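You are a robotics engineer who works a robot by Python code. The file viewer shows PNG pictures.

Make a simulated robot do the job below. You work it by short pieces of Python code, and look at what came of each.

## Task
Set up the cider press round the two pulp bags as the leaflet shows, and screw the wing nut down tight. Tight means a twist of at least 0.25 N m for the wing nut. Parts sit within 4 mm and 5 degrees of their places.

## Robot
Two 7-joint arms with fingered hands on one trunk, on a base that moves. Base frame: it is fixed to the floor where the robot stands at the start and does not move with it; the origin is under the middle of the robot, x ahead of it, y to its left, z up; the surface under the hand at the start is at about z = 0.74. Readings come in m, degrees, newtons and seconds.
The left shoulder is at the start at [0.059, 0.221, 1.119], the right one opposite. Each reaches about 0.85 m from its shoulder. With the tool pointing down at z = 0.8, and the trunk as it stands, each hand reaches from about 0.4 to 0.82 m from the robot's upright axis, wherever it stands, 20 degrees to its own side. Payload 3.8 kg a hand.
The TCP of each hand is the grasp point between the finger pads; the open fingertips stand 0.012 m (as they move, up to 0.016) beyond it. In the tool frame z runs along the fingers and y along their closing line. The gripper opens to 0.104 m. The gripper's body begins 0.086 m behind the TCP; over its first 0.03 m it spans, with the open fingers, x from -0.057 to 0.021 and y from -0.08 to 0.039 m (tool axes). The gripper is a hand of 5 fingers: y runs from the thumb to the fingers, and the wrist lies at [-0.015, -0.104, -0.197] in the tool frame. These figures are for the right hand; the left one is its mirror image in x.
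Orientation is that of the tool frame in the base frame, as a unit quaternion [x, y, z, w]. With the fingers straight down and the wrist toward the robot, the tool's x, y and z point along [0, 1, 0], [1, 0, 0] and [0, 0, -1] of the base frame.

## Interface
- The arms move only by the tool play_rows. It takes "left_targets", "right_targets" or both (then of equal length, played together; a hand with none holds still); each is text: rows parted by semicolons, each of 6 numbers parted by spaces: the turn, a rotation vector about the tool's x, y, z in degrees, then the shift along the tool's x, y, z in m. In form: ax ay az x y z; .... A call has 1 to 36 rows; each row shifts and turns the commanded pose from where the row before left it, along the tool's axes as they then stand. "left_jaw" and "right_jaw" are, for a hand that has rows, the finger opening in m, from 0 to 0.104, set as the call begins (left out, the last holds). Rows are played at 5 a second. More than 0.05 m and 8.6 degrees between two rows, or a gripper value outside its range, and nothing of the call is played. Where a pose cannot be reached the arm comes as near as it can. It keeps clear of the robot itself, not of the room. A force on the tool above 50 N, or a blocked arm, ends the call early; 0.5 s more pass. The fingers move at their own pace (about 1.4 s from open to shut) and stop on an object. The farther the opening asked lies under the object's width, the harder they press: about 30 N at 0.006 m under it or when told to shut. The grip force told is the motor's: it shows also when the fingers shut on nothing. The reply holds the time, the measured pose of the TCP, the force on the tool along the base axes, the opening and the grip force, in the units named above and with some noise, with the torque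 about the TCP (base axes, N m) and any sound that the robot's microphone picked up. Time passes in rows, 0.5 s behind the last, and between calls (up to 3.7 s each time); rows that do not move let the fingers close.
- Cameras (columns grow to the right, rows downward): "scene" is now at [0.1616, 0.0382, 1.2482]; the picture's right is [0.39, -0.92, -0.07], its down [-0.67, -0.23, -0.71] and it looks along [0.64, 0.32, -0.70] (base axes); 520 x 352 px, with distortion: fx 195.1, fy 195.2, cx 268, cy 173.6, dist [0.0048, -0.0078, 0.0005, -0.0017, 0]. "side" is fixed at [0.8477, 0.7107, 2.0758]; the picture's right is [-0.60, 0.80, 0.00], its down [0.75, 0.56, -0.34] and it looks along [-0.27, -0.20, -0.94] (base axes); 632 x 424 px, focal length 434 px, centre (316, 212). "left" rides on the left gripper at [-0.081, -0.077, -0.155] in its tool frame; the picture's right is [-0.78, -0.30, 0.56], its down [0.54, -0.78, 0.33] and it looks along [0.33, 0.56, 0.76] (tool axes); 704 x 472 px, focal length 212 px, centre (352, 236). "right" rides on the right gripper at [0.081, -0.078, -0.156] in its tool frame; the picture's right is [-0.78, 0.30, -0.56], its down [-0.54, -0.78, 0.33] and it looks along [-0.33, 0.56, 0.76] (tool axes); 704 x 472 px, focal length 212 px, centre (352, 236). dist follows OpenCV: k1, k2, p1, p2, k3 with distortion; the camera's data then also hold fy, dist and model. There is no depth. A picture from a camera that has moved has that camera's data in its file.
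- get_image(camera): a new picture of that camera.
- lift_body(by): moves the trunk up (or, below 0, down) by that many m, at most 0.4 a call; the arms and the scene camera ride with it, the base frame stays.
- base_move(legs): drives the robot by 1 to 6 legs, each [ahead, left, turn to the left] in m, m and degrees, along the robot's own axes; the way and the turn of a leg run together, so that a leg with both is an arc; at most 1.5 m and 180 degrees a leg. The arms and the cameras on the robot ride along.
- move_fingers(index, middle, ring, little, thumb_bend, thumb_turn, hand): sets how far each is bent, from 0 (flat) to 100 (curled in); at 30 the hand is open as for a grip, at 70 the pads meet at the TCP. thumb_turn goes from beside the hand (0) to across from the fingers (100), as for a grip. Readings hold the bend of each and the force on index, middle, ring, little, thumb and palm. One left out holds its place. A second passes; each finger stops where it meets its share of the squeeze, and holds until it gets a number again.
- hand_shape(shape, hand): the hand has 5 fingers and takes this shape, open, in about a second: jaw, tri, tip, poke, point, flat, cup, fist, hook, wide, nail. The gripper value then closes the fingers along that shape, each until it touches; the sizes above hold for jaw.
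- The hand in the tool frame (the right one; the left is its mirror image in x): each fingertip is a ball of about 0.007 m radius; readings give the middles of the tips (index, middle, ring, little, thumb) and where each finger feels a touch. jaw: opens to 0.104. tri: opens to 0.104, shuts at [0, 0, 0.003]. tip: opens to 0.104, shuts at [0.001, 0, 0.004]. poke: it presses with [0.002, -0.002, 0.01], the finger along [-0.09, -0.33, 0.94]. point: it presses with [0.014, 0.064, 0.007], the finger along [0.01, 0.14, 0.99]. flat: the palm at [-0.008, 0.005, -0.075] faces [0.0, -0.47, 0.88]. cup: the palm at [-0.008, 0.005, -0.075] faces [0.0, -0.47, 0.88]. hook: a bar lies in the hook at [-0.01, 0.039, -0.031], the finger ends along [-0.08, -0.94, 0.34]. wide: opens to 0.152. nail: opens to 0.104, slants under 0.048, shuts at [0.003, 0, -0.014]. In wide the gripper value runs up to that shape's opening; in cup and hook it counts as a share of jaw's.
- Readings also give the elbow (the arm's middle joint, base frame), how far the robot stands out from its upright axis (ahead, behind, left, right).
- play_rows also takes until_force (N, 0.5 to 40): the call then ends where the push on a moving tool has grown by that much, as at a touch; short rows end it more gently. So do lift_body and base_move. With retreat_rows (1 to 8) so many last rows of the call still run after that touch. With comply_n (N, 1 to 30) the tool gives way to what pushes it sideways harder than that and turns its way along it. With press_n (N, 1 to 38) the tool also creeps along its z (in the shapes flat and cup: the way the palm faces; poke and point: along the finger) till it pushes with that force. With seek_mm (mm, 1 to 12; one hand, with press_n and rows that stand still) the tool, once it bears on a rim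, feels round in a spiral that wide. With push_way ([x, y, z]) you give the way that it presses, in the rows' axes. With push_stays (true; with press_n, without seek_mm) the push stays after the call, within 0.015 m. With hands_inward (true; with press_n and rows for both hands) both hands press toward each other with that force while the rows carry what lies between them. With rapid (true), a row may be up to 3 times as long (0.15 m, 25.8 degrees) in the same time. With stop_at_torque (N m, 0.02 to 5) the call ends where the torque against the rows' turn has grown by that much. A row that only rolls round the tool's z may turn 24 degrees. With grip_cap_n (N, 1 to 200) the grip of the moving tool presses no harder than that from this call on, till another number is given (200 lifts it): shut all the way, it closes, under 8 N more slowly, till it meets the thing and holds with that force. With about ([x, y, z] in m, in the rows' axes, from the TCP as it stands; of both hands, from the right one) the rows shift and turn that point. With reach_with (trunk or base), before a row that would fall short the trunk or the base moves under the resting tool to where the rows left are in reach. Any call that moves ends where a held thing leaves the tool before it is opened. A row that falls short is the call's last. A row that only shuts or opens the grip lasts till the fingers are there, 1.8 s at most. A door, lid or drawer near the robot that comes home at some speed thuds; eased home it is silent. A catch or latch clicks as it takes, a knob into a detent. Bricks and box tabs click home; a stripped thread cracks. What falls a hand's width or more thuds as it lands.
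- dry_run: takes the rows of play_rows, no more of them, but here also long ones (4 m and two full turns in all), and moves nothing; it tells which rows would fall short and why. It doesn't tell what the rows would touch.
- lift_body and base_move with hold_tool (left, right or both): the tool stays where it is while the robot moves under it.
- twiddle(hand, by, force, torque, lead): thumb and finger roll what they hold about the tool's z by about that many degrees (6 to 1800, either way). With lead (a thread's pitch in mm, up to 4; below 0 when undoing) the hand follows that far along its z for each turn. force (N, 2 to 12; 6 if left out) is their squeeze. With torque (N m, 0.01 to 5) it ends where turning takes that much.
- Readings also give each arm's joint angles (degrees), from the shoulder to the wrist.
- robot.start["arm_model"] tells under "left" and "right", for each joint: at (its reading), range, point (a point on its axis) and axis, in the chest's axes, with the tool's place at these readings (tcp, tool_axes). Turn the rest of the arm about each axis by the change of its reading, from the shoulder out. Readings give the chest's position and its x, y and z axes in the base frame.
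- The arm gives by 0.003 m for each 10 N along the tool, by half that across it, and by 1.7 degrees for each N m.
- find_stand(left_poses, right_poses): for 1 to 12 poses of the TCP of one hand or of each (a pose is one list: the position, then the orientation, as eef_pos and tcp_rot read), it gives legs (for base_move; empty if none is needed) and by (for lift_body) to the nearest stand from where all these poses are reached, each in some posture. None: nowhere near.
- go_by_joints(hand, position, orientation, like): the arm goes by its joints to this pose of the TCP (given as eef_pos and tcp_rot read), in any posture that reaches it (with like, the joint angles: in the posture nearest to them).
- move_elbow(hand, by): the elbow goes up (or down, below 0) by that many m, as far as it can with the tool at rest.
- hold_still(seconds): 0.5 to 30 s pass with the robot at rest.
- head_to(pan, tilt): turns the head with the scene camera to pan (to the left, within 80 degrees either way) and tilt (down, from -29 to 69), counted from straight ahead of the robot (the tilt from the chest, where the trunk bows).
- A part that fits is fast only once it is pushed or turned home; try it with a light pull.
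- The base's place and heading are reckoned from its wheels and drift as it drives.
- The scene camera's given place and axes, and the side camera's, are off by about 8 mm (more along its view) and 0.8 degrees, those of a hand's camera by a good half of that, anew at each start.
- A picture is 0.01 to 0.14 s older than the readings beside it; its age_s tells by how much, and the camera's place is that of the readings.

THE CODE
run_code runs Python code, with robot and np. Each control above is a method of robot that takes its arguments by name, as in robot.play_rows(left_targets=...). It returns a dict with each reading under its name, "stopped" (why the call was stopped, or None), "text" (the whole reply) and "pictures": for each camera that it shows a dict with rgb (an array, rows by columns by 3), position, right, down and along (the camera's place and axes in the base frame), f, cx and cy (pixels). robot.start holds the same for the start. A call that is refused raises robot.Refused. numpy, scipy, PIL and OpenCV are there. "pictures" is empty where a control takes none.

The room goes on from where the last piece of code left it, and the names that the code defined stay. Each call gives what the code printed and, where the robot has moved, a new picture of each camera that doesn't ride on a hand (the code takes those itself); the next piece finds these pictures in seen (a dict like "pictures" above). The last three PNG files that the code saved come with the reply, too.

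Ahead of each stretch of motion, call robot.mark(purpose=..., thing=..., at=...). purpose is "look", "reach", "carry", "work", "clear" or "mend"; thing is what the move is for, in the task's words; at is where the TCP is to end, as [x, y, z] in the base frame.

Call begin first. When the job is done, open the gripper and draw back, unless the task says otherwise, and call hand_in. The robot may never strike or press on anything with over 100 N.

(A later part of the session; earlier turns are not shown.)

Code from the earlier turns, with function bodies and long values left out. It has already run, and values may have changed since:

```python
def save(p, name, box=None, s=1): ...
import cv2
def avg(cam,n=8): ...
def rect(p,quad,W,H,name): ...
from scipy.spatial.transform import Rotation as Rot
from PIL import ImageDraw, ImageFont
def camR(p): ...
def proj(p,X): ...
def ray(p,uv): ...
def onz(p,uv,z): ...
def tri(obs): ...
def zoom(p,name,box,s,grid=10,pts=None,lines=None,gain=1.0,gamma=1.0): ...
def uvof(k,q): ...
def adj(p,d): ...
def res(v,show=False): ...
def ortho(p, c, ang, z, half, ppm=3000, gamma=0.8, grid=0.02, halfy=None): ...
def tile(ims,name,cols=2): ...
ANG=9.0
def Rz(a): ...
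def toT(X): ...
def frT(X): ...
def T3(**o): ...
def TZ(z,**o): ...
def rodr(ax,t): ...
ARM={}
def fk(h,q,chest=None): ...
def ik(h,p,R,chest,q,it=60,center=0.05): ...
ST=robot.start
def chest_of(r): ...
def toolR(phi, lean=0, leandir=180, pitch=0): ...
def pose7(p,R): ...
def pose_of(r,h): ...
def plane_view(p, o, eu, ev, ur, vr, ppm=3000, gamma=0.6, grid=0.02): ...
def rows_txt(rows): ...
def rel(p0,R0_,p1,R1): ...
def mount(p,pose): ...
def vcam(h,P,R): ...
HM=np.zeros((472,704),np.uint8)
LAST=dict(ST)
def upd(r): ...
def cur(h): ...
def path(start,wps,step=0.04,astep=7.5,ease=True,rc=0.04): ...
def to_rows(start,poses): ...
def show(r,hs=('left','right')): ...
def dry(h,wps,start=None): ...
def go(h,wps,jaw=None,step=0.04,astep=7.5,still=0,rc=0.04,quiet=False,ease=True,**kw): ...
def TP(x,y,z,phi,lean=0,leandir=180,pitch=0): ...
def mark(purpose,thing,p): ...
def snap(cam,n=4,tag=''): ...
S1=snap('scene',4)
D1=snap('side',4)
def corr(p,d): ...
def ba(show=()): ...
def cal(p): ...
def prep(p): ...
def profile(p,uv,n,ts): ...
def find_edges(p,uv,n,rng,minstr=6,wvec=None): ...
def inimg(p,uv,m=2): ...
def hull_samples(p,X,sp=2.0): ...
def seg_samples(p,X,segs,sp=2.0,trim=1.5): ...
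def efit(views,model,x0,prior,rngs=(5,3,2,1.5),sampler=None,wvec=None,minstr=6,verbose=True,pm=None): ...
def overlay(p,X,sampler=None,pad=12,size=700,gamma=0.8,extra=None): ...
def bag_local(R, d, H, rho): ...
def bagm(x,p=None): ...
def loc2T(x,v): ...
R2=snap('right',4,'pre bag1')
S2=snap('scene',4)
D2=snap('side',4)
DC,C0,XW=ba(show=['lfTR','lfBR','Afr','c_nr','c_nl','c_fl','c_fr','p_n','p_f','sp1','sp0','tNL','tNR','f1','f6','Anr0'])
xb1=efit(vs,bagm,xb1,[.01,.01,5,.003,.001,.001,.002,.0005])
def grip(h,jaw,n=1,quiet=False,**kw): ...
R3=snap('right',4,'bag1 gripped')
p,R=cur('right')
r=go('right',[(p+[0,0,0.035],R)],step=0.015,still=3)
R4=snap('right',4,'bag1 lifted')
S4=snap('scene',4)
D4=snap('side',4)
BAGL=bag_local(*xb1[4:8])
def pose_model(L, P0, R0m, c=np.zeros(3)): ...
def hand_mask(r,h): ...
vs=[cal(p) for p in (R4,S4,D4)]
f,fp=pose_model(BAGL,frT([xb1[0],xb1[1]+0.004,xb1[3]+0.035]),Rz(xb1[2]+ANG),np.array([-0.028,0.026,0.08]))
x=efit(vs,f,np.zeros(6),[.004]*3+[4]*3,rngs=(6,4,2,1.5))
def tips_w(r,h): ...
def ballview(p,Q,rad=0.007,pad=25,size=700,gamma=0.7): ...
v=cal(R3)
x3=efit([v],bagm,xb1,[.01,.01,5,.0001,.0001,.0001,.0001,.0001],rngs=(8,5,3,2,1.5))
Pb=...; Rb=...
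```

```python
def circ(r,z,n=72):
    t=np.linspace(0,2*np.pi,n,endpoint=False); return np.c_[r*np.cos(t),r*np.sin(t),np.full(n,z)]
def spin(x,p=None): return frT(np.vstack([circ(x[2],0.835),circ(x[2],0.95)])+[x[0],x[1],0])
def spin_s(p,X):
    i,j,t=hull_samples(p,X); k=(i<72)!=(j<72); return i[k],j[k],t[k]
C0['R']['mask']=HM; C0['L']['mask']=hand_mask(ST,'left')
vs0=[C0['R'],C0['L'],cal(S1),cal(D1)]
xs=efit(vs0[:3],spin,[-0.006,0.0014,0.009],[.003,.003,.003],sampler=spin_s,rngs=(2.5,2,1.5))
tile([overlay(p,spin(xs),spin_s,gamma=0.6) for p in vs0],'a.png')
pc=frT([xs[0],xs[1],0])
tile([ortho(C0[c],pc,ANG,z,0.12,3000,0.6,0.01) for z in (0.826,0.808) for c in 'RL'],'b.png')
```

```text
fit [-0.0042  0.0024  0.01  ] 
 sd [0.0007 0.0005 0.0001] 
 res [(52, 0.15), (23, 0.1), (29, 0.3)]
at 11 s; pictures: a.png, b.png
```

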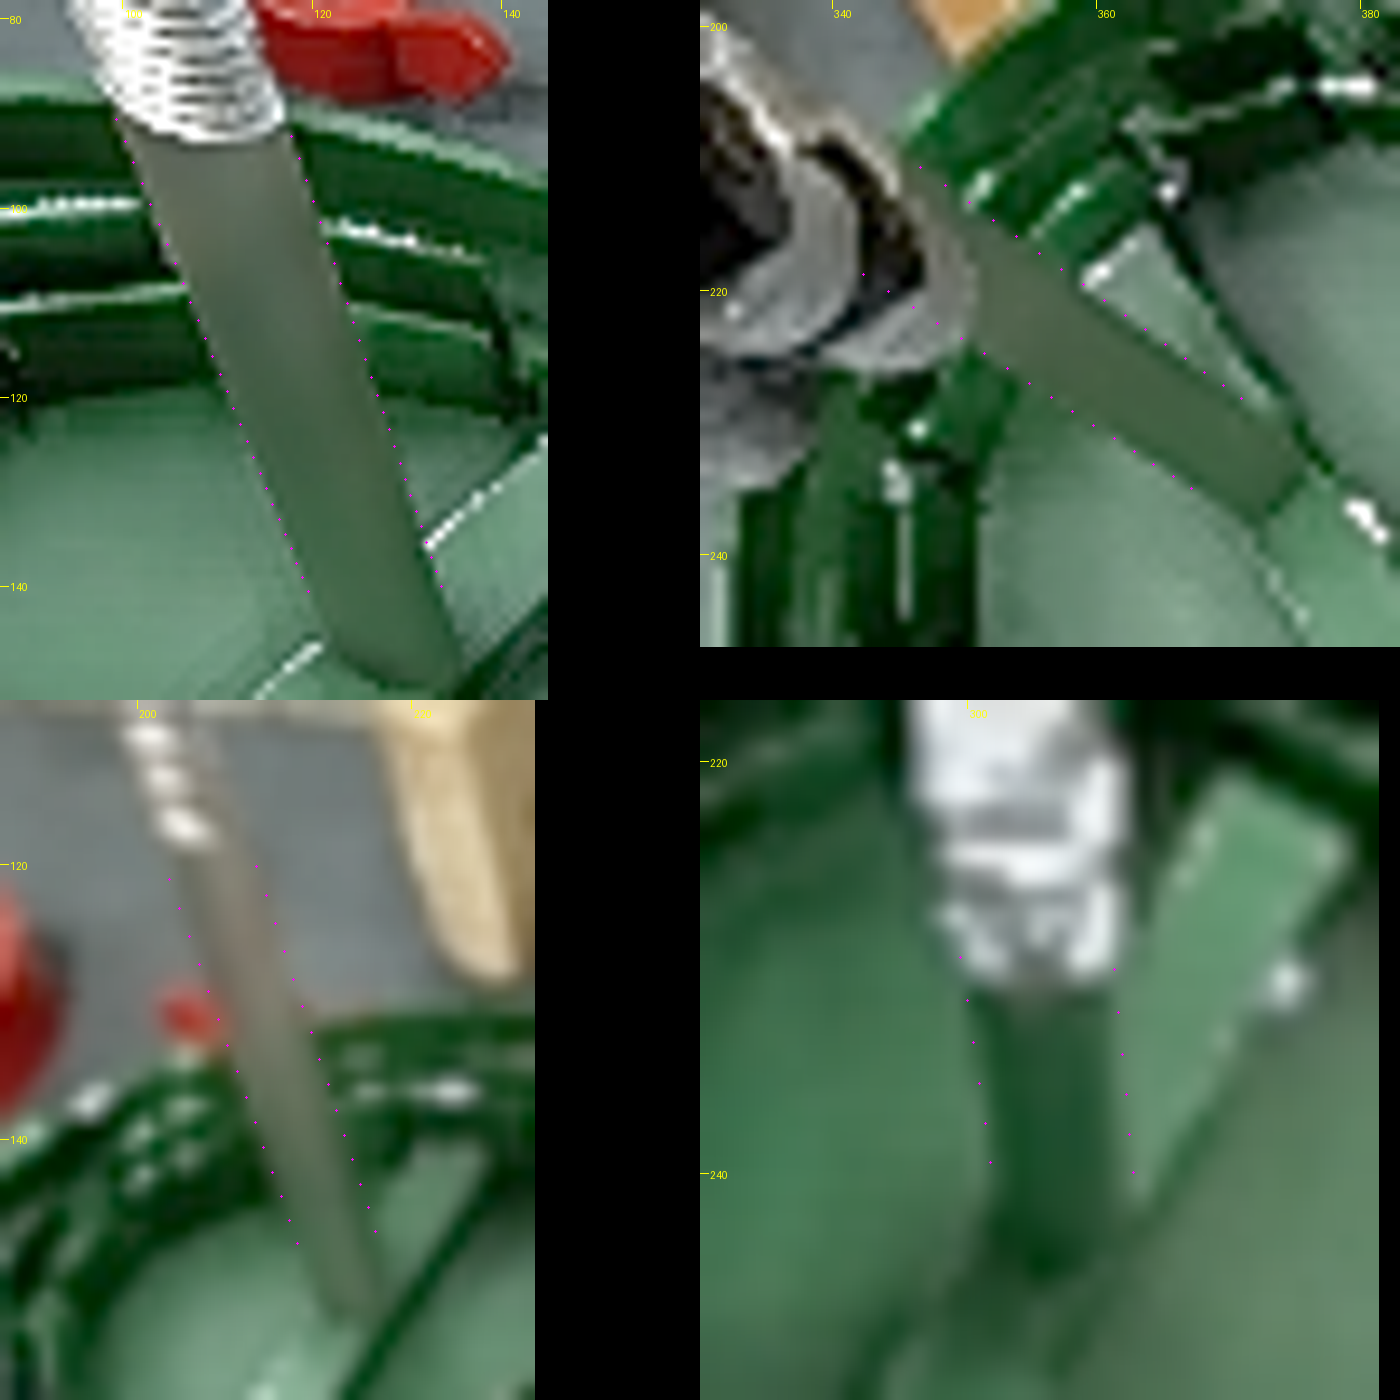

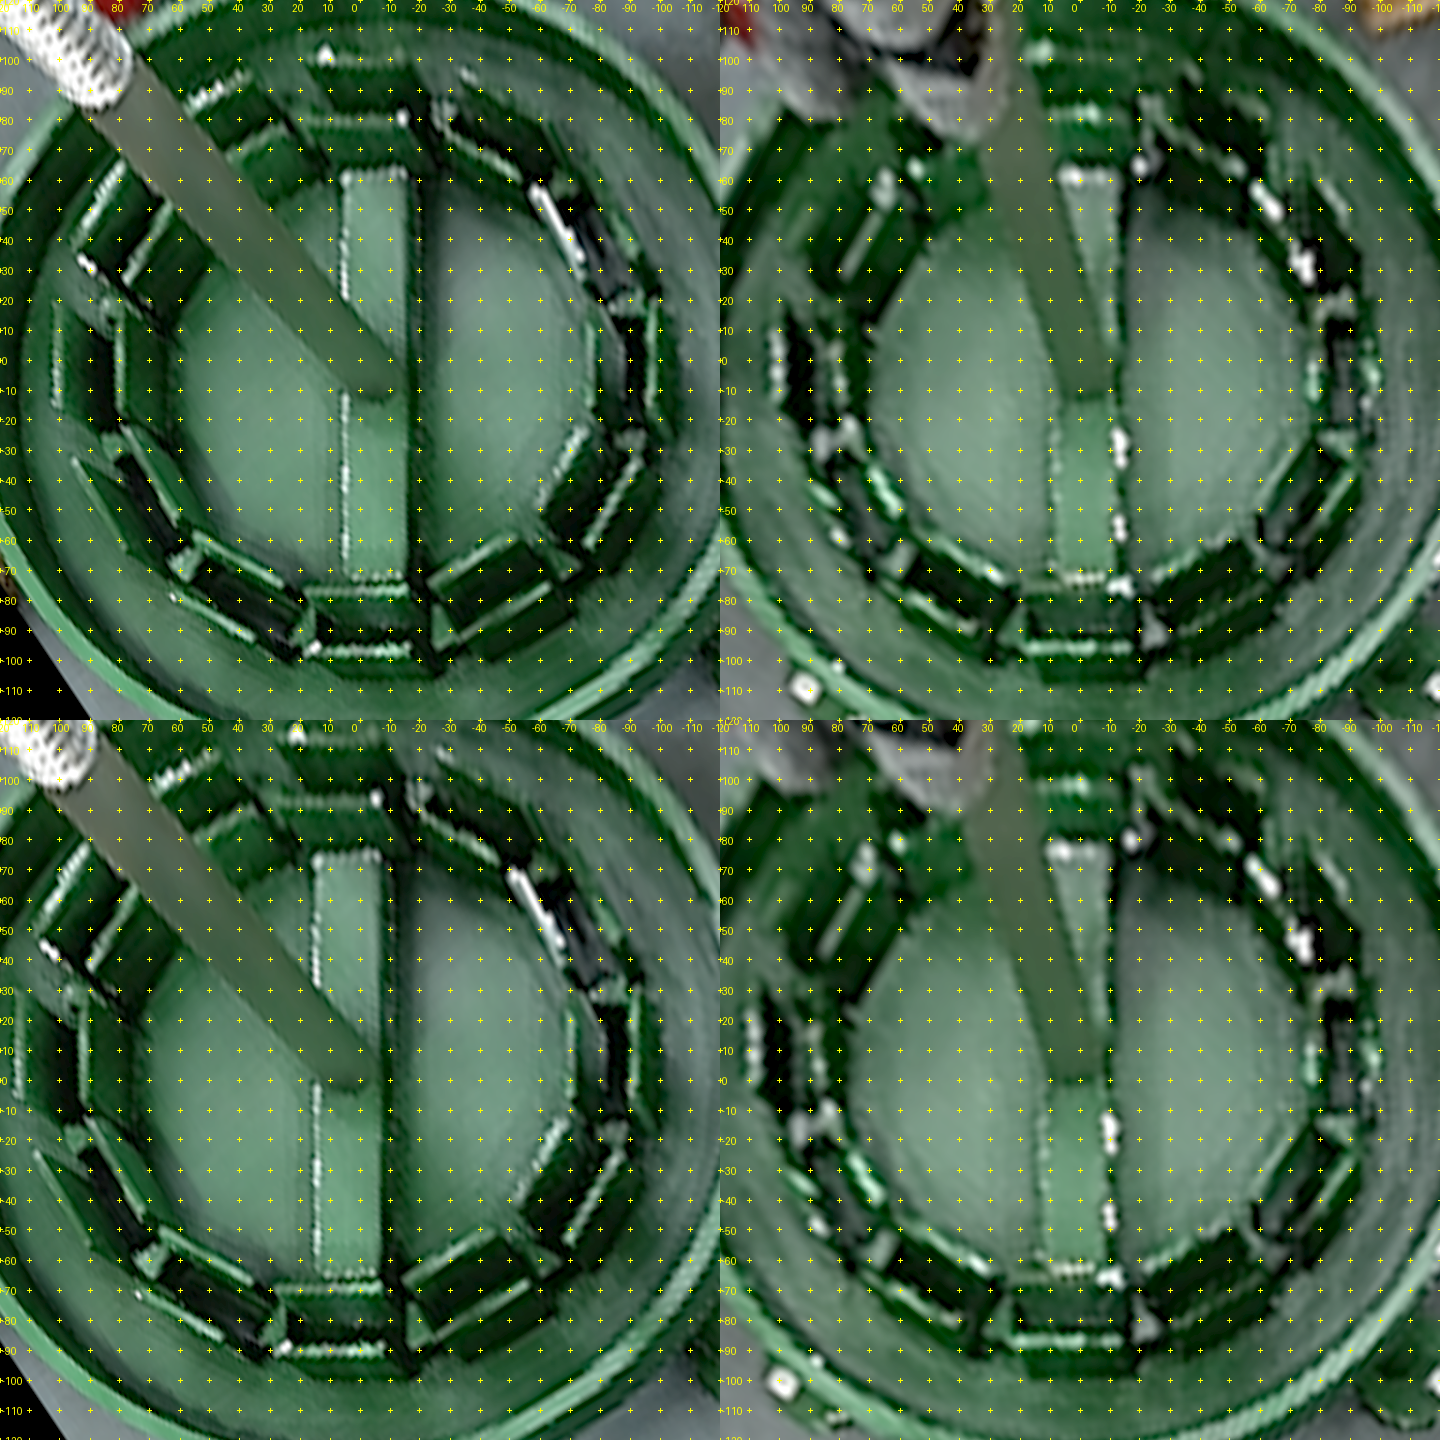

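```python
p,R=cur('right')
mark('mend','right pulp bag (grip nearer its end)',p+[0,0,-0.035])
r=go('right',[(p+[0,0,-0.0355],R)],step=0.012,still=1)
r=grip('right',0.074,2)
R5=snap('right',4,'bag1 released'); R5['mask']=hand_mask(r,'right'); S5=snap('scene',4); D5=snap('side',4)
vs=[cal(p) for p in (R5,S5,D5)]
x5=efit(vs,bagm,x3,[.01,.01,5,.001,.0001,.0001,.0001,.0001],rngs=(6,4,2,1.5))
print((tips_w(LAST,'right')-frT([x5[0],x5[1],x5[3]]))@Rz(x5[2]+ANG))
tile([overlay(v,bagm(x5),pad=20) for v in vs],'a.png')
```

```text
right T [-0.1134 -0.6592  0.8242] phi -75.1 z [ 0.199  0.048 -0.979] F [-1.2  0.1 -3.8] M [-0.08 -0.08 -0.02] w 0.0411 g 30.0
   q [90.5, 40.2, -95.7, 97.0, -135.2, 93.1, -49.5] ff [15.3, 9.5, 5.0, 1.3, 30.3, 0.1] bend [55.0, 55.0, 56.0, 57.0, 54.0, 100.0] elbow [-0.424 -0.794  1.081]
t 12.3 | right joints allow a turn about the tool's z of: [280.0, -90.0]
right T [-0.112  -0.6592  0.8228] phi -75.1 z [ 0.199  0.05  -0.979] F [ 0.7 -0.  -0.8] M [ 0.03 -0.   -0.01] w 0.0732 g 0.0
   q [90.4, 40.2, -95.7, 96.9, -135.1, 93.0, -49.5] ff [0.0, 0.0, 0.0, 0.1, 0.0, 0.0] bend [41.0, 42.0, 41.0, 43.0, 43.0, 99.0] elbow [-0.424 -0.794  1.081]
t 13.9 | right joints allow a turn about the tool's z of: [280.0, -90.0]
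   tips [[0.0059, 0.0437, 0.0038], [-0.0111, 0.0439, 0.0043], [-0.0271, 0.0448, -0.0001], [-0.0419, 0.0438, -0.0133], [0.0002, -0.0451, 0.0031]]
fit [-0.0912 -0.678  12.7765  0.74    0.071   0.0123  0.1019  0.0059] 
 sd [0.0002 0.0002 0.2384 0.0004 0.0001 0.0001 0.0001 0.0001] 
 res [(109, 0.19), (82, 0.4), (61, 0.43)]
[[-0.0079 -0.0204  0.0805]
 [-0.0244 -0.0212  0.0765]
 [-0.0409 -0.0227  0.0775]
 [-0.0582 -0.0224  0.0874]
 [-0.0169  0.0681  0.0797]]
at 14 s; pictures: scene, side, a.png
```

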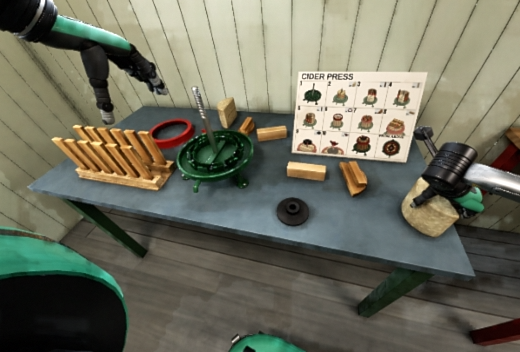

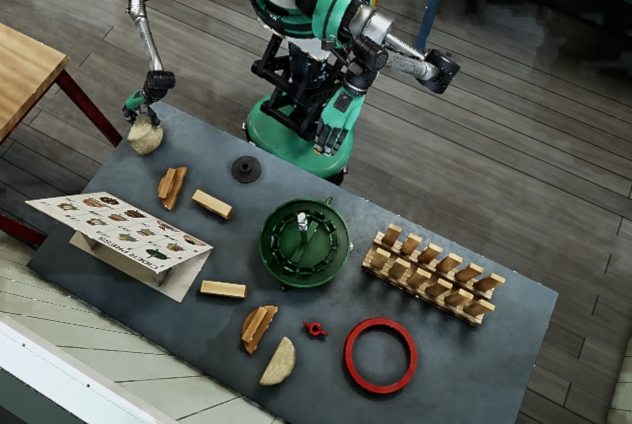

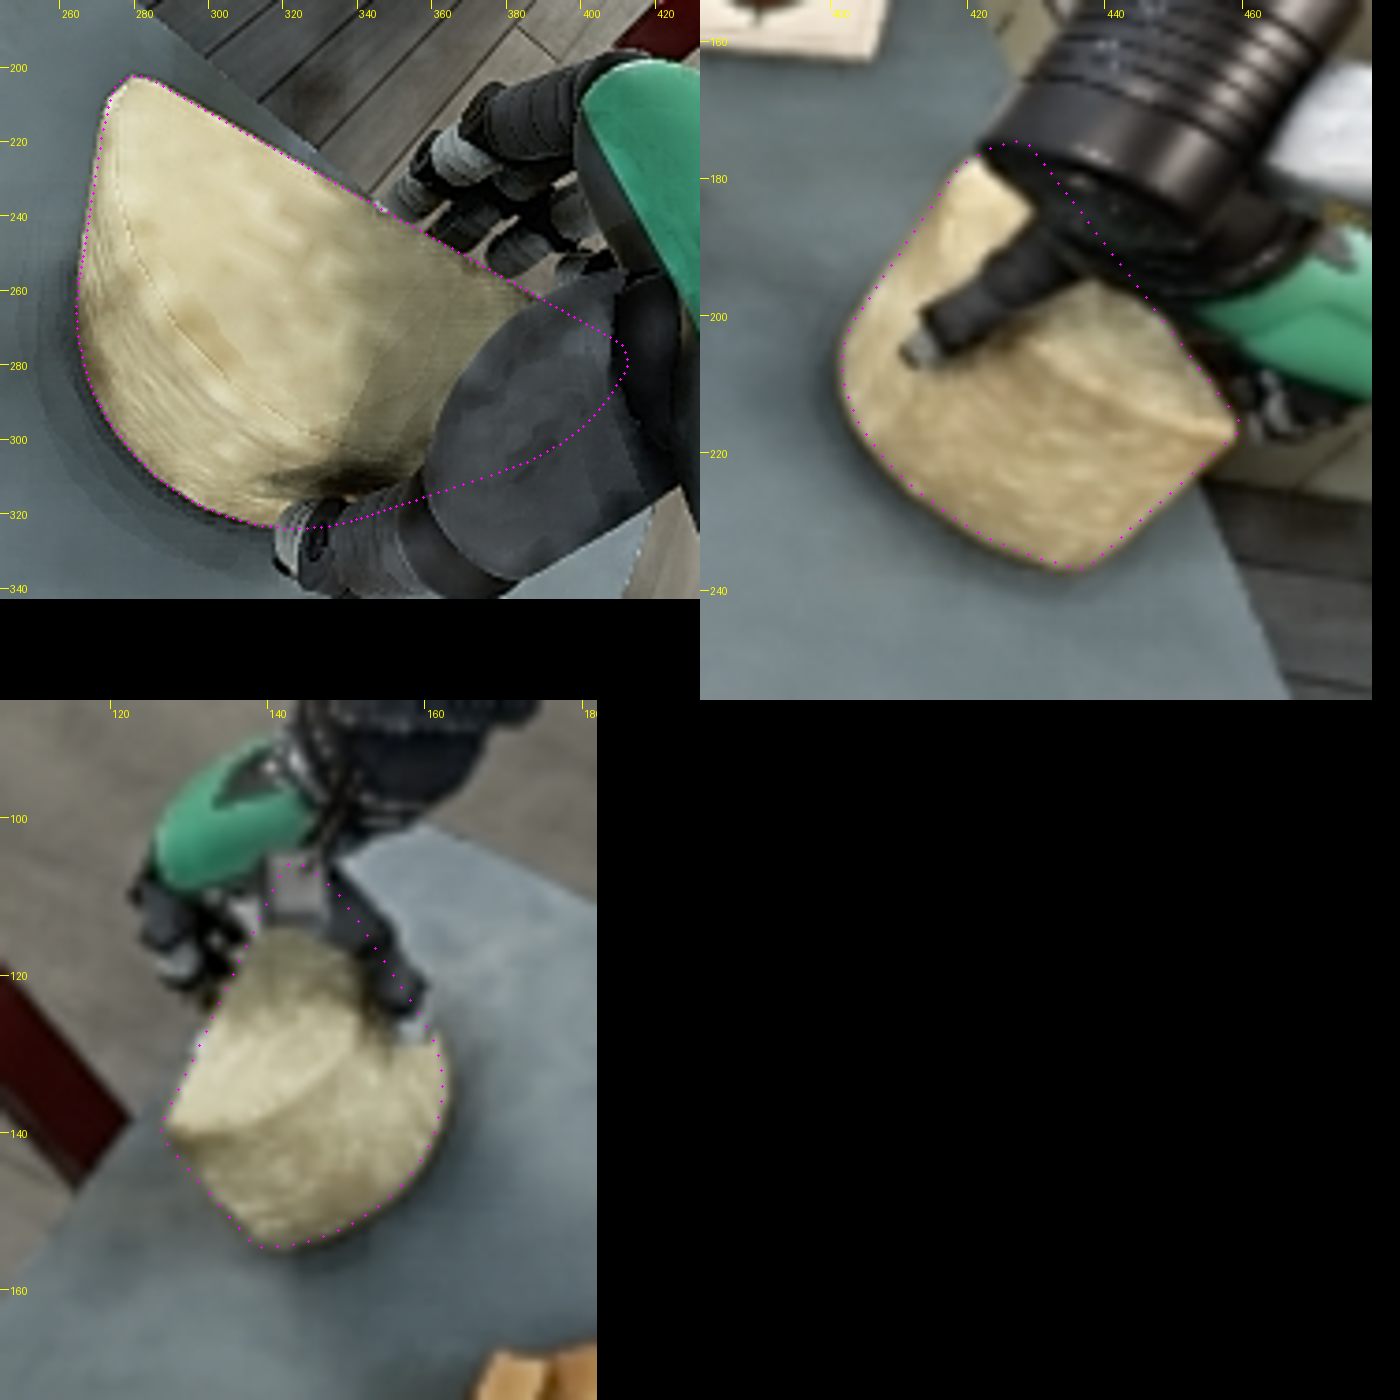

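```python
g=loc2T(x5,[-0.0285,0.021,0.821]); print(g)
gr=TP(*g,x5[2]-90,12,x5[2]+180)
mark('mend','right pulp bag (grip nearer its end)',gr[0])
r=go('right',[gr],step=0.008)
r=grip('right',0.02,1)
print((tips_w(LAST,'right')-frT([x5[0],x5[1],x5[3]]))@Rz(x5[2]+ANG))
mark('carry','right pulp bag',frT([0.03,-0.04,0.89]))
p,R=cur('right')
r=go('right',[(p+[0,0,0.025],R)],step=0.012,still=3)
R6=snap('right',4,'bag1 lifted2'); R6['mask']=hand_mask(r,'right'); S6=snap('scene',4); D6=snap('side',4)
vs=[cal(p) for p in (R6,S6,D6)]
BAGL=bag_local(*x5[4:8])
f,fp=pose_model(BAGL,frT([x5[0],x5[1],x5[3]+0.025]),Rz(x5[2]+ANG),np.array([-0.028,0.026,0.08]))
x=efit(vs,f,np.zeros(6),[.004]*3+[4]*3,rngs=(6,4,2,1.5))
Pb,Rb=fp(x); print((tips_w(LAST,'right')-Pb)@Rb)
tile([overlay(p,f(x),pad=20) for p in vs],'a.png')
```

```text
[-0.1236 -0.6639  0.821 ]
right T [-0.1244 -0.6631  0.8211] phi -77.0 z [ 0.201  0.047 -0.978] F [ 0.7 -0.9  0.1] M [-0.02  0.03  0.03] w 0.0732 g 0.1
   q [89.9, 41.7, -95.7, 99.0, -135.0, 94.2, -47.3] ff [0.0, 0.1, 0.0, 0.0, 0.1, 0.0] bend [41.0, 42.0, 41.0, 43.0, 43.0, 99.0] elbow [-0.433 -0.797  1.077]
t 14.8 | right joints allow a turn about the tool's z of: [250.0, -100.0]
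right T [-0.1248 -0.6627  0.8214] phi -76.7 z [ 0.201  0.051 -0.978] F [-1.9  0.1  0.2] M [0.06 0.   0.22] w 0.038 g 30.0
   q [90.0, 41.8, -95.6, 99.1, -134.9, 94.0, -47.6] ff [15.7, 8.9, 4.0, 1.7, 29.9, 0.1] bend [56.0, 57.0, 57.0, 59.0, 55.0, 100.0] elbow [-0.434 -0.8    1.077]
t 16.3 | right joints allow a turn about the tool's z of: [250.0, -100.0]
   tips [[0.0062, 0.0239, 0.0039], [-0.0109, 0.0241, 0.004], [-0.0273, 0.0244, 0.0002], [-0.0413, 0.024, -0.0118], [0.0001, -0.037, 0.003]]
[[-0.0223 -0.0014  0.0788]
 [-0.039  -0.0018  0.0752]
 [-0.0558 -0.0022  0.0755]
 [-0.072  -0.002   0.0843]
 [-0.029   0.0594  0.0787]]
right T [-0.1239 -0.6648  0.8455] phi -76.8 z [ 0.199  0.049 -0.979] F [ 0.4 -0.6 -6.1] M [-0.1   0.14 -0.02] w 0.0343 g 30.6
   q [93.4, 42.6, -95.7, 100.6, -132.2, 95.8, -48.1] ff [15.8, 9.8, 3.6, 1.7, 28.2, 0.0] bend [56.0, 57.0, 58.0, 61.0, 55.0, 99.0] elbow [-0.433 -0.805  1.093]
t 18.0 | right joints allow a turn about the tool's z of: [250.0, -100.0]
fit [ 0.0038 -0.0011 -0.0026 -0.2743  5.7478 -4.5165] 
 sd [0.0005 0.0003 0.0005 0.1907 0.366  0.2442] 
 res [(126, 0.18), (91, 0.43), (66, 0.45)]
[[-0.0234 -0.0016  0.0817]
 [-0.0392 -0.0026  0.0767]
 [-0.0562 -0.0032  0.0751]
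 [-0.0742 -0.0034  0.0834]
 [-0.0327  0.06    0.0799]]
at 18 s; pictures: scene, side, a.png
```

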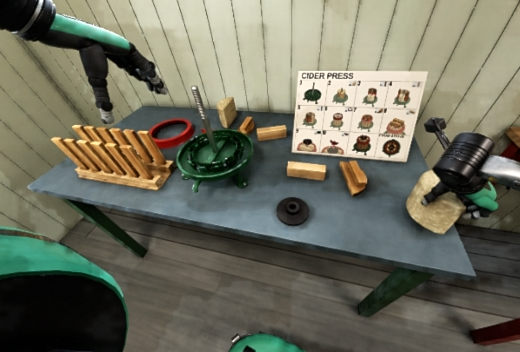

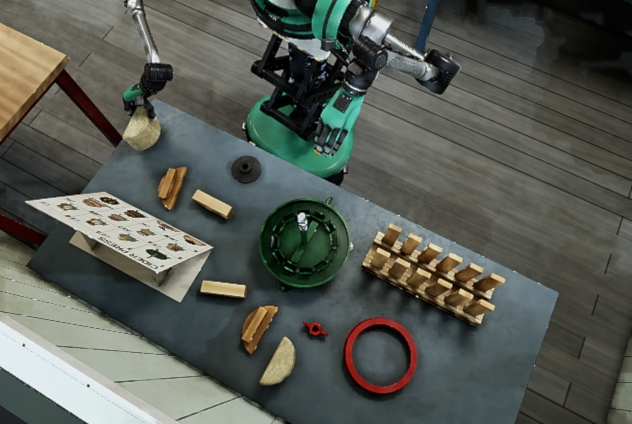

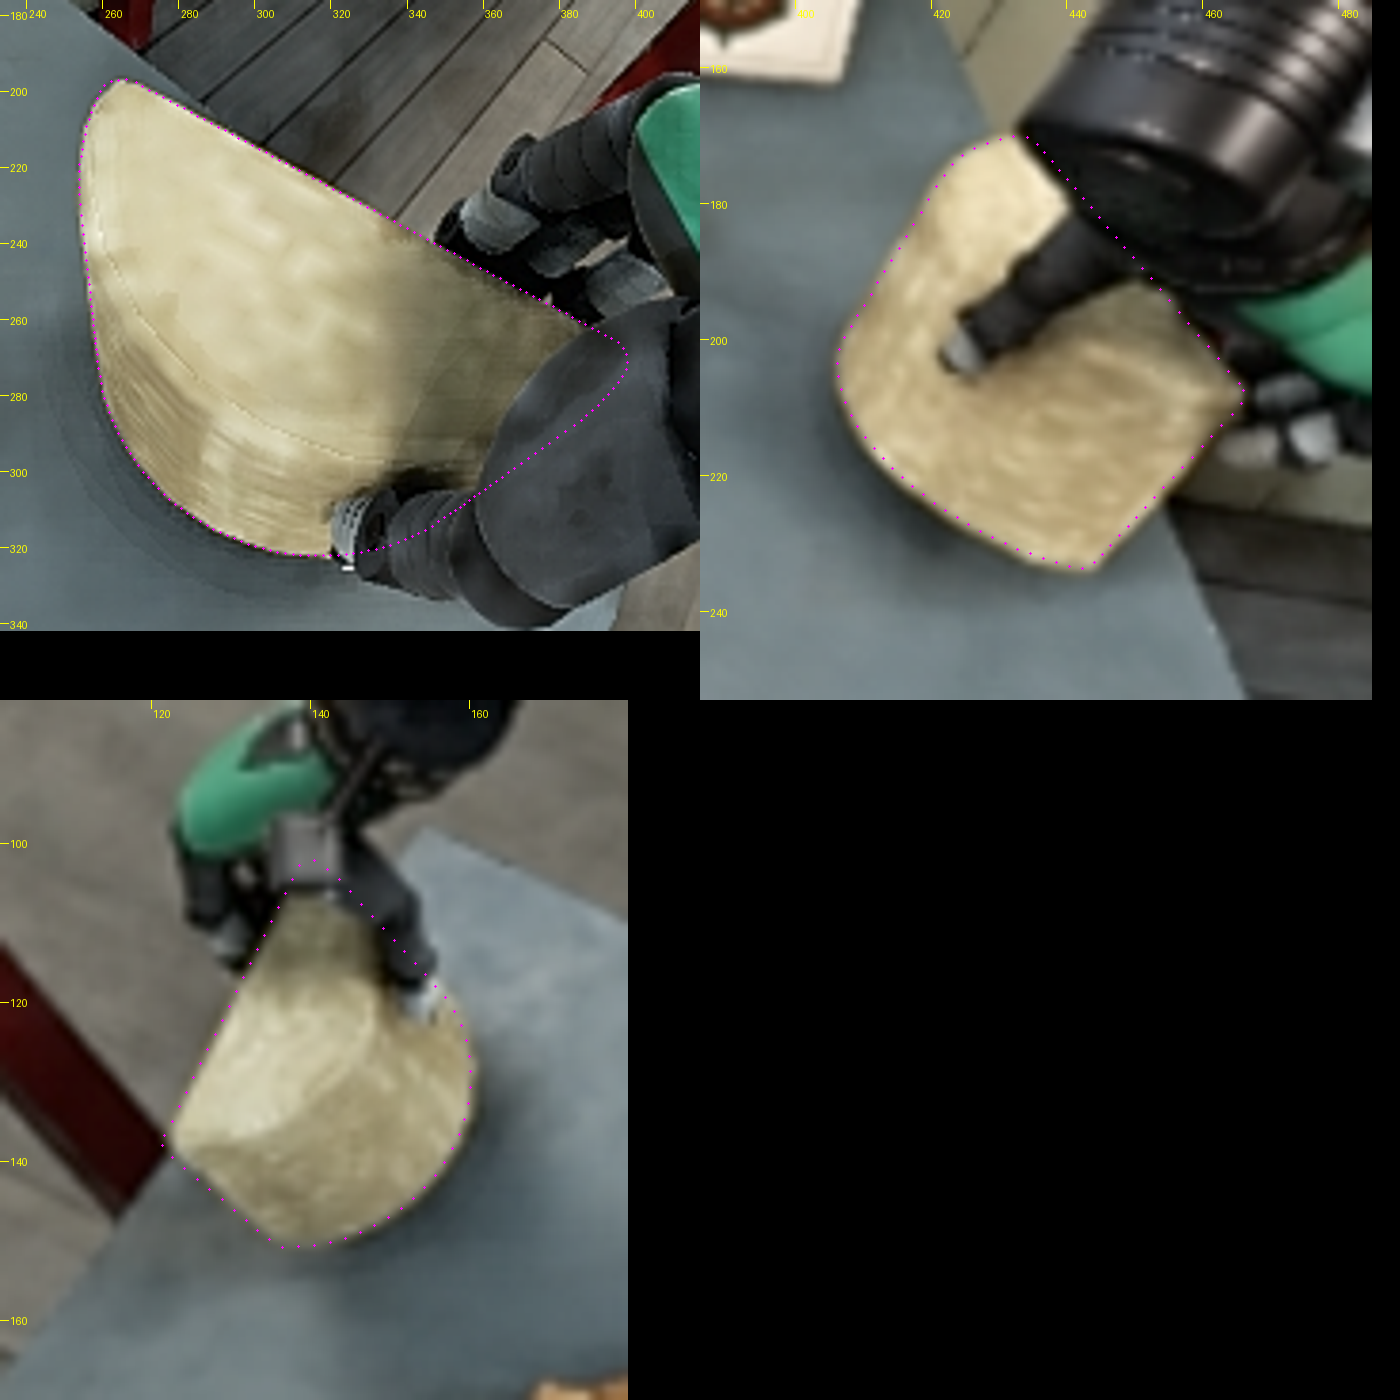

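```python
def inhand(P,Rm,r,h):
    p,R=pose_of(r,h); return R.T@(P-p),R.T@Rm
def hand_for(obj,Po,Ro):
    t,M=obj; R=Ro@M.T; return Po-R@t,R
OB=inhand(Pb,Rb,LAST,'right')
def chest_at(sx,sy,hd,lift):
    pitch=9.85-lift*100; 
    Rb_=Rz(hd+ANG); Rc=Rb_@Rot.from_euler('y',pitch,degrees=True).as_matrix()
    return frT([sx,sy,0])+Rb_@[0.02-0.45*lift,0,1.1265+lift],Rc
place1=hand_for(OB,frT([-0.005,0.002-0.0135,0.809]),Rz(180+ANG)); print(toT(place1[0]),Rz(ANG).T@place1[1])
q=np.radians(LAST['right_joint angles']); CH=chest_of(LAST)
R_c=Rz(-20-ANG)@place1[1]; carry=(np.array([0.463,-0.237,1.08]),R_c)
p,R=cur('right'); mid=(np.array([0.53,-0.22,0.97]),Rz(50)@R)
for w in path(cur('right'),[mid,carry],0.1,20):
    q,e,m_=ik('right',*w,CH,q,it=25); print(np.degrees(q).round(),round(e,4),round(m_),fk('right',q,CH)[2][3])
print(dry('right',[mid,carry]))
CH1=chest_at(-0.485,-0.10,20,-0.1)
seq=[(place1[0]+Rz(ANG)@[0,-0.12,0.09],place1[1]),place1,TP(0.03,-0.06,1.1,90),TP(0.28,0.09,0.95,90,32),TP(0.308,0.109,0.815,90,32),TP(0.25,0.13,0.95,90,32),TP(0.1,0.12,1.1,90,32),TP(-0.026,0.042,1.1,90,32),TP(-0.026,0.042,0.885,90,32)]
def segdist(a,b,c,d,n=30):
    A=a+np.linspace(0,1,n)[:,None]*(b-a); B=c+np.linspace(0,1,n)[:,None]*(d-c); return np.linalg.norm(A[:,None]-B[None],axis=-1).min()
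SP=(frT([-0.005,0.002,0.8]),frT([-0.005,0.002,1.053]))
for w in seq:
    q,e,m_=ik('right',*w,CH1,q); pts=fk('right',q,CH1)[2]; print(np.degrees(q).round(),round(e,4),round(m_),toT(pts[3]),toT(pts[5]),round(segdist(pts[3],pts[5],*SP),3))
```

```text
[ 0.0271 -0.0339  0.8919] [[-0.9511 -0.0839 -0.2973]
 [-0.0904  0.9959  0.0082]
 [ 0.2954  0.0346 -0.9548]]
[ 103.   48. -103.  108. -129.   88.  -55.] 0.0 27 [ 0.2761 -0.4193  1.1261]
[ 107.   59. -100.  117. -127.   81.  -74.] 0.0 27 [ 0.2364 -0.4549  1.1355]
[ 106.   67.  -92.  121. -120.   74.  -97.] 0.0 23 [ 0.1984 -0.4793  1.135 ]
[ 104.   73.  -85.  120. -107.   66. -122.] 0.0 24 [ 0.1708 -0.4925  1.1314]
[ 101.   76.  -79.  116.  -90.   63. -148.] 0.0 24 [ 0.1591 -0.4971  1.1284]
[  94.   74.  -68.  109.  -75.   69. -172.] 0.0037 0 [ 0.1659 -0.4947  1.1211]
[  69.   60.  -31.  100.  -76.   90. -172.] 0.0709 0 [ 0.2094 -0.4665  1.0611]
[  67.   40.  -14.   91.  -83.  115. -172.] 0.117 0 [ 0.2668 -0.4045  1.0222]
[  71.   38.  -14.   86.  -80.  115. -172.] 0.1412 0 [ 0.2795 -0.3935  1.03  ]
right hand would fall short: row 8, 9, 10 (row 8: joint 7 at its end (1 is at the shoulder); short by 0.019 m and 13.0 degrees; another posture of the arm reaches the last pose; with reach_with the robot looks for a place from which the rows are in reach)
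[  75.   38.   -8.   98.  -76.  115. -172.] 0.1044 0 [-0.0575 -0.3686  0.9052] [ 0.1148 -0.2571  1.1627] 0.3
[  73.   34.  -28.   99.  -86.  101. -172.] 0.1127 0 [-0.0596 -0.3431  0.883 ] [ 0.1112 -0.1356  1.0733] 0.181
[ 106.   34.  -31.   93.  -82.  111. -172.] 0.0703 0 [-0.0254 -0.3303  1.0232] [ 0.0457 -0.1634  1.298 ] 0.27
[ 117.   18.  -78.   48.  -90.   58. -172.] 0.2602 0 [-0.0253 -0.2337  1.0559] [ 0.199  -0.0074  1.1388] 0.159
[ 106.    6.  -75.   25.  -89.   47. -172.] 0.3352 0 [-0.0373 -0.1732  1.0014] [0.236  0.0103 1.0103] 0.128
[ 120.   16.  -85.   54.  -90.   55. -172.] 0.2196 0 [-0.028  -0.2259  1.0652] [0.1647 0.0317 1.1351] 0.13
[ 135.   24.  -79.   82.  -91.   71. -172.] 0.1129 0 [-0.0473 -0.2747  1.1378] [0.009  0.0179 1.2779] 0.196
[ 134.   38.  -67.  114.  -90.   83. -172.] 0.031 0 [-0.0524 -0.3479  1.1253] [-0.1179 -0.0622  1.2754] 0.248
[ 132.   47. -101.  136. -118.   58. -159.] 0.0 8 [-0.0529 -0.3837  1.0918] [-0.1178 -0.0624  1.0602] 0.13
at 18 s; pictures: scene, side
```

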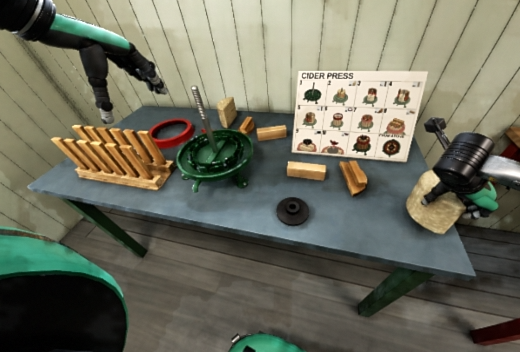

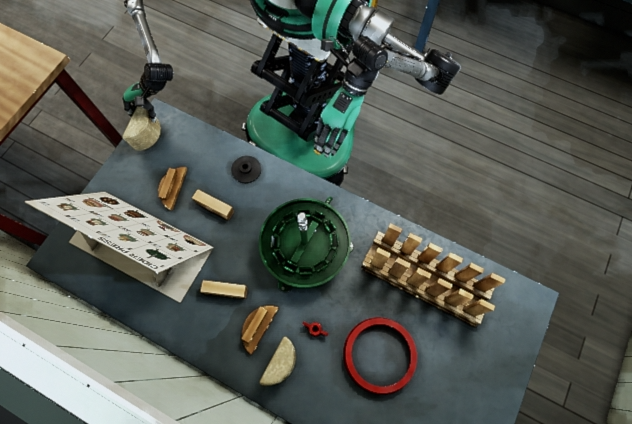

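```python
def trace(h,q,CH,wps,start,st=0.1,ast=20,obst=None,pr=True):
    worst=999;me=0;md=9
    for w in path(start,wps,st,ast,ease=False):
        q,e,m_=ik(h,*w,CH,q,it=25); pts=fk(h,q,CH)[2]; d=segdist(pts[3],pts[5],*SP)
        worst=min(worst,m_);me=max(me,e);md=min(md,d)
        if pr: print(np.degrees(q).round(),round(e,4),round(m_),'el',toT(pts[3]).round(2),'wr',toT(pts[5]).round(2),round(d,3))
    return q,round(me,4),round(worst),round(md,3)
p,R=cur('right'); q0=np.radians(LAST['right_joint angles'])
carry=(np.array([0.47,-0.23,0.98]),R_c)
wps=[(np.array([0.52,-0.22,0.88]),Rz(-75)@R),(np.array([0.47,-0.22,0.90]),Rz(-150)@R),carry]
qq=trace('right',q0,CH,wps,cur('right'))[0]
print(dry('right',wps))
for sx,sy,hd,lf in [(-0.485,-0.1,20,0),(-0.485,-0.1,20,-0.1),(-0.47,0.0,0,0),(-0.47,0.05,-15,0),(-0.5,-0.1,0,0)]:
    print(sx,sy,hd,lf,trace('right',qq,chest_at(sx,sy,hd,lf),[place1],(place1[0]+Rz(ANG)@[0,-0.12,0.09],place1[1]),pr=False))
print('left')
ql=np.radians(LAST['left_joint angles'])
for lf in (0,0.2):
  CH2=chest_at(-0.56,0.05,0,lf)
  for phi in (-120,-90,-60,-30,0,30,60,90):
    q=trace('left',ql,CH2,[TP(0,0.05,0.97,phi)],TP(-0.13,0.3,1.1,0),pr=False); print(lf,phi,np.degrees(q[0]).round(),q[1:])
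```

```text
[ 106.   35. -110.   96. -114.   99.  -28.] 0.0 16 el [-0.41 -0.78  1.14] wr [-0.18 -0.55  1.04] 0.584
[ 112.   29. -117.   89.  -98.  102.  -12.] 0.0 13 el [-0.39 -0.75  1.16] wr [-0.16 -0.55  1.05] 0.569
[ 114.   25. -120.   82.  -84.  106.    2.] 0.0 9 el [-0.38 -0.73  1.17] wr [-0.13 -0.55  1.06] 0.569
[ 114.   24. -121.   75.  -72.  108.   15.] 0.0 7 el [-0.38 -0.73  1.17] wr [-0.11 -0.57  1.07] 0.583
[ 113.   25. -119.   71.  -63.  110.   30.] 0.0 5 el [-0.38 -0.73  1.17] wr [-0.1  -0.6   1.08] 0.608
[ 111.   29. -116.   69.  -56.  109.   47.] 0.0 6 el [-0.39 -0.75  1.16] wr [-0.09 -0.63  1.08] 0.643
[ 109.   36. -111.   72.  -51.  106.   65.] 0.0 9 el [-0.41 -0.78  1.15] wr [-0.11 -0.67  1.09] 0.683
[ 107.   43. -105.   76.  -48.  101.   82.] 0.0 14 el [-0.44 -0.81  1.14] wr [-0.12 -0.71  1.1 ] 0.725
[ 106.   50. -100.   79.  -46.   95.   99.] 0.0 20 el [-0.46 -0.83  1.14] wr [-0.14 -0.75  1.12] 0.767
[106.  58. -95.  85. -45.  88. 116.] 0.0 27 el [-0.49 -0.85  1.14] wr [-0.17 -0.78  1.14] 0.804
[107.  66. -92.  92. -47.  79. 135.] 0.0 36 el [-0.53 -0.87  1.14] wr [-0.21 -0.8   1.16] 0.832
every row is in reach
-0.485 -0.1 20 0 (array([ 1.7093,  0.8516, -1.6596,  1.5326, -0.9114,  1.099 ,  2.4092]), np.float64(0.0), 34, np.float64(0.182))
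-0.485 -0.1 20 -0.1 (array([ 2.0828,  0.9686, -1.6123,  1.7362, -0.8666,  1.2027,  2.6112]), np.float64(0.0), 22, np.float64(0.182))
-0.47 0.0 0 0 (array([ 1.7079,  0.5358, -1.6588,  1.309 , -0.8454,  1.2685,  2.2018]), np.float64(0.0), 36, np.float64(0.182))
-0.47 0.05 -15 0 (array([ 1.694 ,  0.1535, -1.6484,  0.9176, -0.8179,  1.4592,  2.0061]), np.float64(0.0), 25, np.float64(0.176))
-0.5 -0.1 0 0 (array([ 1.691 ,  0.1693, -1.6416,  0.9269, -0.8381,  1.2905,  2.2004]), np.float64(0.0), 33, np.float64(0.182))
left
0 -120 [-66. 147.  77.  60. 141. -81. -83.] (np.float64(0.1515), 0, np.float64(0.249))
0 -90 [-66. 147.  77.  75. 132. -61. -51.] (np.float64(0.0637), 0, np.float64(0.244))
0 -60 [-58. 147.  69.  90. 114. -44.  -8.] (np.float64(0.0204), 0, np.float64(0.203))
0 -30 [-56. 147.  69.  99.  84. -50.  45.] (np.float64(0.0278), 0, np.float64(0.193))
0 0 [-61. 147.  76. 100.  70. -72.  81.] (np.float64(0.076), 0, np.float64(0.19))
0 30 [-65. 147.  81.  95.  69. -95. 107.] (np.float64(0.1527), 0, np.float64(0.19))
0 60 [ -66.  147.   80.   86.   78. -109.  132.] (np.float64(0.2241), 0, np.float64(0.208))
0 90 [ -66.  147.   78.   74.   93. -115.  157.] (np.float64(0.2706), 0, np.float64(0.221))
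0.2 -120 [ -66.  147.   47.   57.  164.  -63. -110.] (np.float64(0.4127), 0, np.float64(0.39))
0.2 -90 [-66. 147.  46.  67. 164. -41. -85.] (np.float64(0.3659), 0, np.float64(0.37))
0.2 -60 [-66. 147.  44.  78. 149. -18. -43.] (np.float64(0.325), 0, np.float64(0.366))
0.2 -30 [-66. 147.  40.  86.  65. -17.  69.] (np.float64(0.3056), 0, np.float64(0.359))
0.2 0 [-66. 147.  44.  90.  57. -40. 104.] (np.float64(0.3262), 0, np.float64(0.357))
0.2 30 [-66. 147.  47.  88.  68. -60. 125.] (np.float64(0.366), 0, np.float64(0.36))
0.2 60 [-66. 147.  49.  81.  84. -73. 142.] (np.float64(0.407), 0, np.float64(0.365))
0.2 90 [-66. 147.  49.  71. 103. -81. 157.] (np.float64(0.4405), 0, np.float64(0.363))
at 18 s; pictures: scene, side
```

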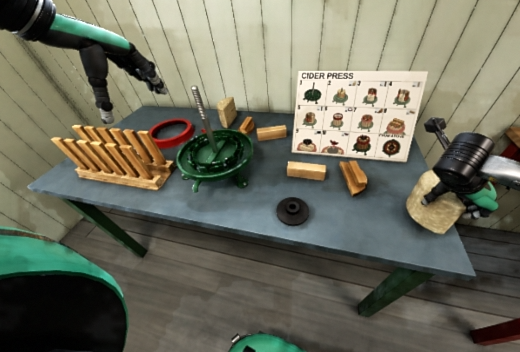

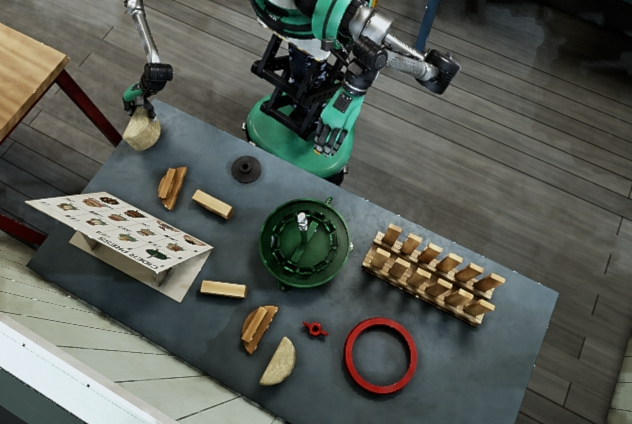

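```python
rng_=np.random.default_rng(0)
def ik_all(h,w,CH,n=24):
    a=ARM[h]; out=[]
    for k in range(n):
        q0=a['lo']+(a['hi']-a['lo'])*(0.15+0.7*rng_.random(7))
        q,e,m_=ik(h,*w,CH,q0,it=70)
        if e<1e-3:
            if not any(np.abs(q-o[0]).max()<0.5 for o in out):
                pts=fk(h,q,CH)[2]; out.append((q,m_,toT(pts[3]),segdist(pts[3],pts[5],*SP)))
    out.sort(key=lambda o:-o[1]); return out
def pa(h,w,CH,k=4):
    for o in ik_all(h,w,CH)[:k]: print('  ',np.degrees(o[0]).round(),round(o[1]),o[2].round(2),round(o[3],3))
CH2=chest_at(-0.56,0.05,0,0.1)
for phi in (-90,0,60):
    print('stave',phi); pa('left',TP(0,0.05,0.97,phi),CH2)
print('bag ii'); 
for sx,sy,hd,lf in [(-0.47,0.05,-15,-0.1),(-0.485,0.1,-20,-0.1),(-0.485,0.1,-20,0)]:
    print(sx,sy,hd,lf); pa('left',TP(0.30,0.105,0.82,90,25),chest_at(sx,sy,hd,lf)); print(); pa('left',TP(-0.033,0.04,0.89,90,25),chest_at(sx,sy,hd,lf))
print('bag i'); 
for sx,sy,hd,lf in [(-0.485,-0.1,20,-0.1),(-0.485,-0.1,20,0)]:
    print(sx,sy,hd,lf); pa('right',TP(0.308,0.109,0.815,90,32),chest_at(sx,sy,hd,lf)); print(); pa('right',TP(-0.026,0.042,0.885,90,32),chest_at(sx,sy,hd,lf))
```

```text
stave -90
   [ 87.  18. -96.  56. -56.  62. 118.] 41 [-0.26  0.33  1.21] 0.192
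   [ 60.   7. -39.  56.  70. -87. -59.] 28 [-0.28  0.29  1.1 ] 0.192
stave 0
   [  93.   20. -104.   87. -123.   66. -102.] 41 [-0.26  0.35  1.24] 0.164
   [ 75.  21. -81.  87.  42. -77.  68.] 38 [-0.27  0.35  1.16] 0.164
   [ 48.   7. -45.  87.  13. -90.  44.] 25 [-0.31  0.29  1.05] 0.164
   [  33.  -16.  -20.   87.  164.   89. -160.] 0 [-0.37  0.18  1.01] 0.164
stave 60
   [  95.   -4. -111.   58. -105.   94.  -58.] 19 [-0.26  0.22  1.24] 0.134
   [  89.   -2. -100.   58.   62. -100.  119.] 15 [-0.25  0.23  1.22] 0.134
   [  59.  -11.  -47.   58.   -3. -114.   94.] 1 [-0.29  0.19  1.1 ] 0.134
bag ii
-0.47 0.05 -15 -0.1
   [ 119.   20. -113.   59. -112.   96.  -29.] 19 [-0.02  0.23  1.05] 0.148
   [  76.  -10.   -2.   59.  -49. -104.  105.] 11 [-0.08  0.12  0.88] 0.08
   [ 76. -17.  10.  59. 118.  99. -79.] 6 [-0.09  0.09  0.88] 0.061

   [ 150.   17. -113.  121.  -70.  107.   24.] 8 [-0.08  0.23  1.19] 0.12
   [ 145.   19. -109.  121.  107. -111. -155.] 4 [-0.07  0.24  1.17] 0.115
-0.485 0.1 -20 -0.1
   [ 118.   18. -112.   52. -112.   97.  -29.] 18 [-0.02  0.23  1.04] 0.148
   [  80.  -13.    8.   52.  -58. -101.  108.] 10 [-0.09  0.13  0.9 ] 0.081
   [ 103.   19.  -81.   52.   39. -107.  143.] 8 [-0.02  0.24  0.99] 0.15
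   [ 81. -17.  16.  52. 114.  98. -74.] 6 [-0.09  0.11  0.9 ] 0.072

   [ 149.   14. -115.  114.  -69.  107.   24.] 8 [-0.08  0.24  1.19] 0.12
   [ 144.   16. -111.  114.  108. -112. -155.] 3 [-0.06  0.24  1.17] 0.115
-0.485 0.1 -20 0

   [ 125.    9. -123.  106.  -81.  100.   24.] 15 [-0.09  0.22  1.23] 0.125
   [ 122.   11. -120.  106.   96. -103. -155.] 12 [-0.08  0.22  1.22] 0.123
bag i
-0.485 -0.1 20 -0.1
   [  99.   13.  -67.   43. -104.   49.  123.] 36 [-0.03 -0.21  0.97] 0.145
   [ 98.  13. -65.  43.  75. -49. -57.] 36 [-0.03 -0.21  0.97] 0.145
   [ 88.   5. -32.  43.  46. -60. -64.] 28 [-0.05 -0.18  0.93] 0.127

   [-31. 137.  64. 136.  64. -48.  27.] 8 [-0.07 -0.38  1.15] 0.13
   [ 94.  44. -66. 136.  53. -78.   7.] 8 [-0.04 -0.37  0.96] 0.13
   [ 132.   47. -101.  136. -118.   58. -159.] 8 [-0.05 -0.38  1.09] 0.13
   [  63.   23.  -39.  136. -143.  100.  166.] 6 [-0.09 -0.29  0.83] 0.13
-0.485 -0.1 20 0

   [ 35.  22. -37. 127.  24. -83. -28.] 17 [-0.19 -0.33  0.88] 0.13
   [ 77.  45. -78. 127.  39. -63.   6.] 17 [-0.09 -0.39  1.04] 0.13
   [ 116.   41. -117.  127. -139.   46. -149.] 17 [-0.08 -0.37  1.18] 0.13
   [  35.   22.  -37.  127. -156.   83.  152.] 8 [-0.19 -0.33  0.88] 0.13
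at 18 s; pictures: none, as the robot has not moved
```

```python
p,R=cur('right')
carry=(np.array([0.47,-0.23,1.07]),R_c)
wps=[(np.array([0.52,-0.22,0.885]),Rz(-75)@R),(np.array([0.47,-0.22,0.93]),Rz(-150)@R),carry]
print(trace('right',q0,CH,wps,cur('right'),pr=False)); t=dry('right',wps); print(t)
if t.startswith('every'):
    mark('carry','right pulp bag',frT([0.03,-0.04,0.89]))
    r=go('right',wps,rc=0.1)
    R7=snap('right',2,'bag1 turned'); R7['mask']=hand_mask(r,'right')
    def held_fit(views,L,obj,h,state=None,c=np.zeros(3),sp=0.003,sr=3,rngs=(4,2,1.5),**kw):
        st=state or LAST; p,R=pose_of(st,h)
        f,fp=pose_model(L,p+R@obj[0],R@obj[1],c)
        x=efit(views,f,np.zeros(6),[sp]*3+[sr]*3,rngs=rngs,**kw)
        return inhand(*fp(x),st,h),f(x),fp(x)
    _=held_fit([cal(R6)],BAGL,OB,'right',R6['state'],np.array([-0.03,0.026,0.08]),0.001)
    OB2,Xf,_=held_fit([cal(R7)],BAGL,OB,'right',None,np.array([-0.03,0.026,0.08]),0.001)
    overlay(cal(R7),Xf,pad=30).save('a.png')
```

```text
(array([ 2.0763,  1.0952, -1.6394,  1.531 , -0.744 ,  1.5165,  2.4436]), np.float64(0.0), 4, np.float64(0.569))
every row is in reach
right T [-0.2336 -0.664   1.0691] phi 65.7 z [-0.252  0.151 -0.956] F [-0.2 -0.5 -7.1] M [-0.04 -0.18  0.01] w 0.034 g 30.0
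   q [133.8, 61.6, -113.0, 88.8, -35.3, 82.6, 135.8] ff [15.0, 10.5, 2.8, 0.8, 27.7, 0.0] bend [56.0, 58.0, 59.0, 61.0, 55.0, 100.0] elbow [-0.534 -0.859  1.202]
t 25.2 | right joints allow a turn about the tool's z of: [30.0, -60.0]
fit [-0.0002  0.0001  0.0004 -0.0869 -0.2053  0.1362] 
 sd [0.0006 0.0004 0.0007 0.2355 0.4362 0.3355] 
 res [(127, 0.14)]
fit [ 0.0003 -0.0014 -0.0011 -1.1582 -5.3193  0.1211] 
 sd [0.0006 0.0006 0.0007 0.4745 0.5598 0.4798] 
 res [(113, 0.21)]
at 25 s; pictures: scene, side, a.png
```

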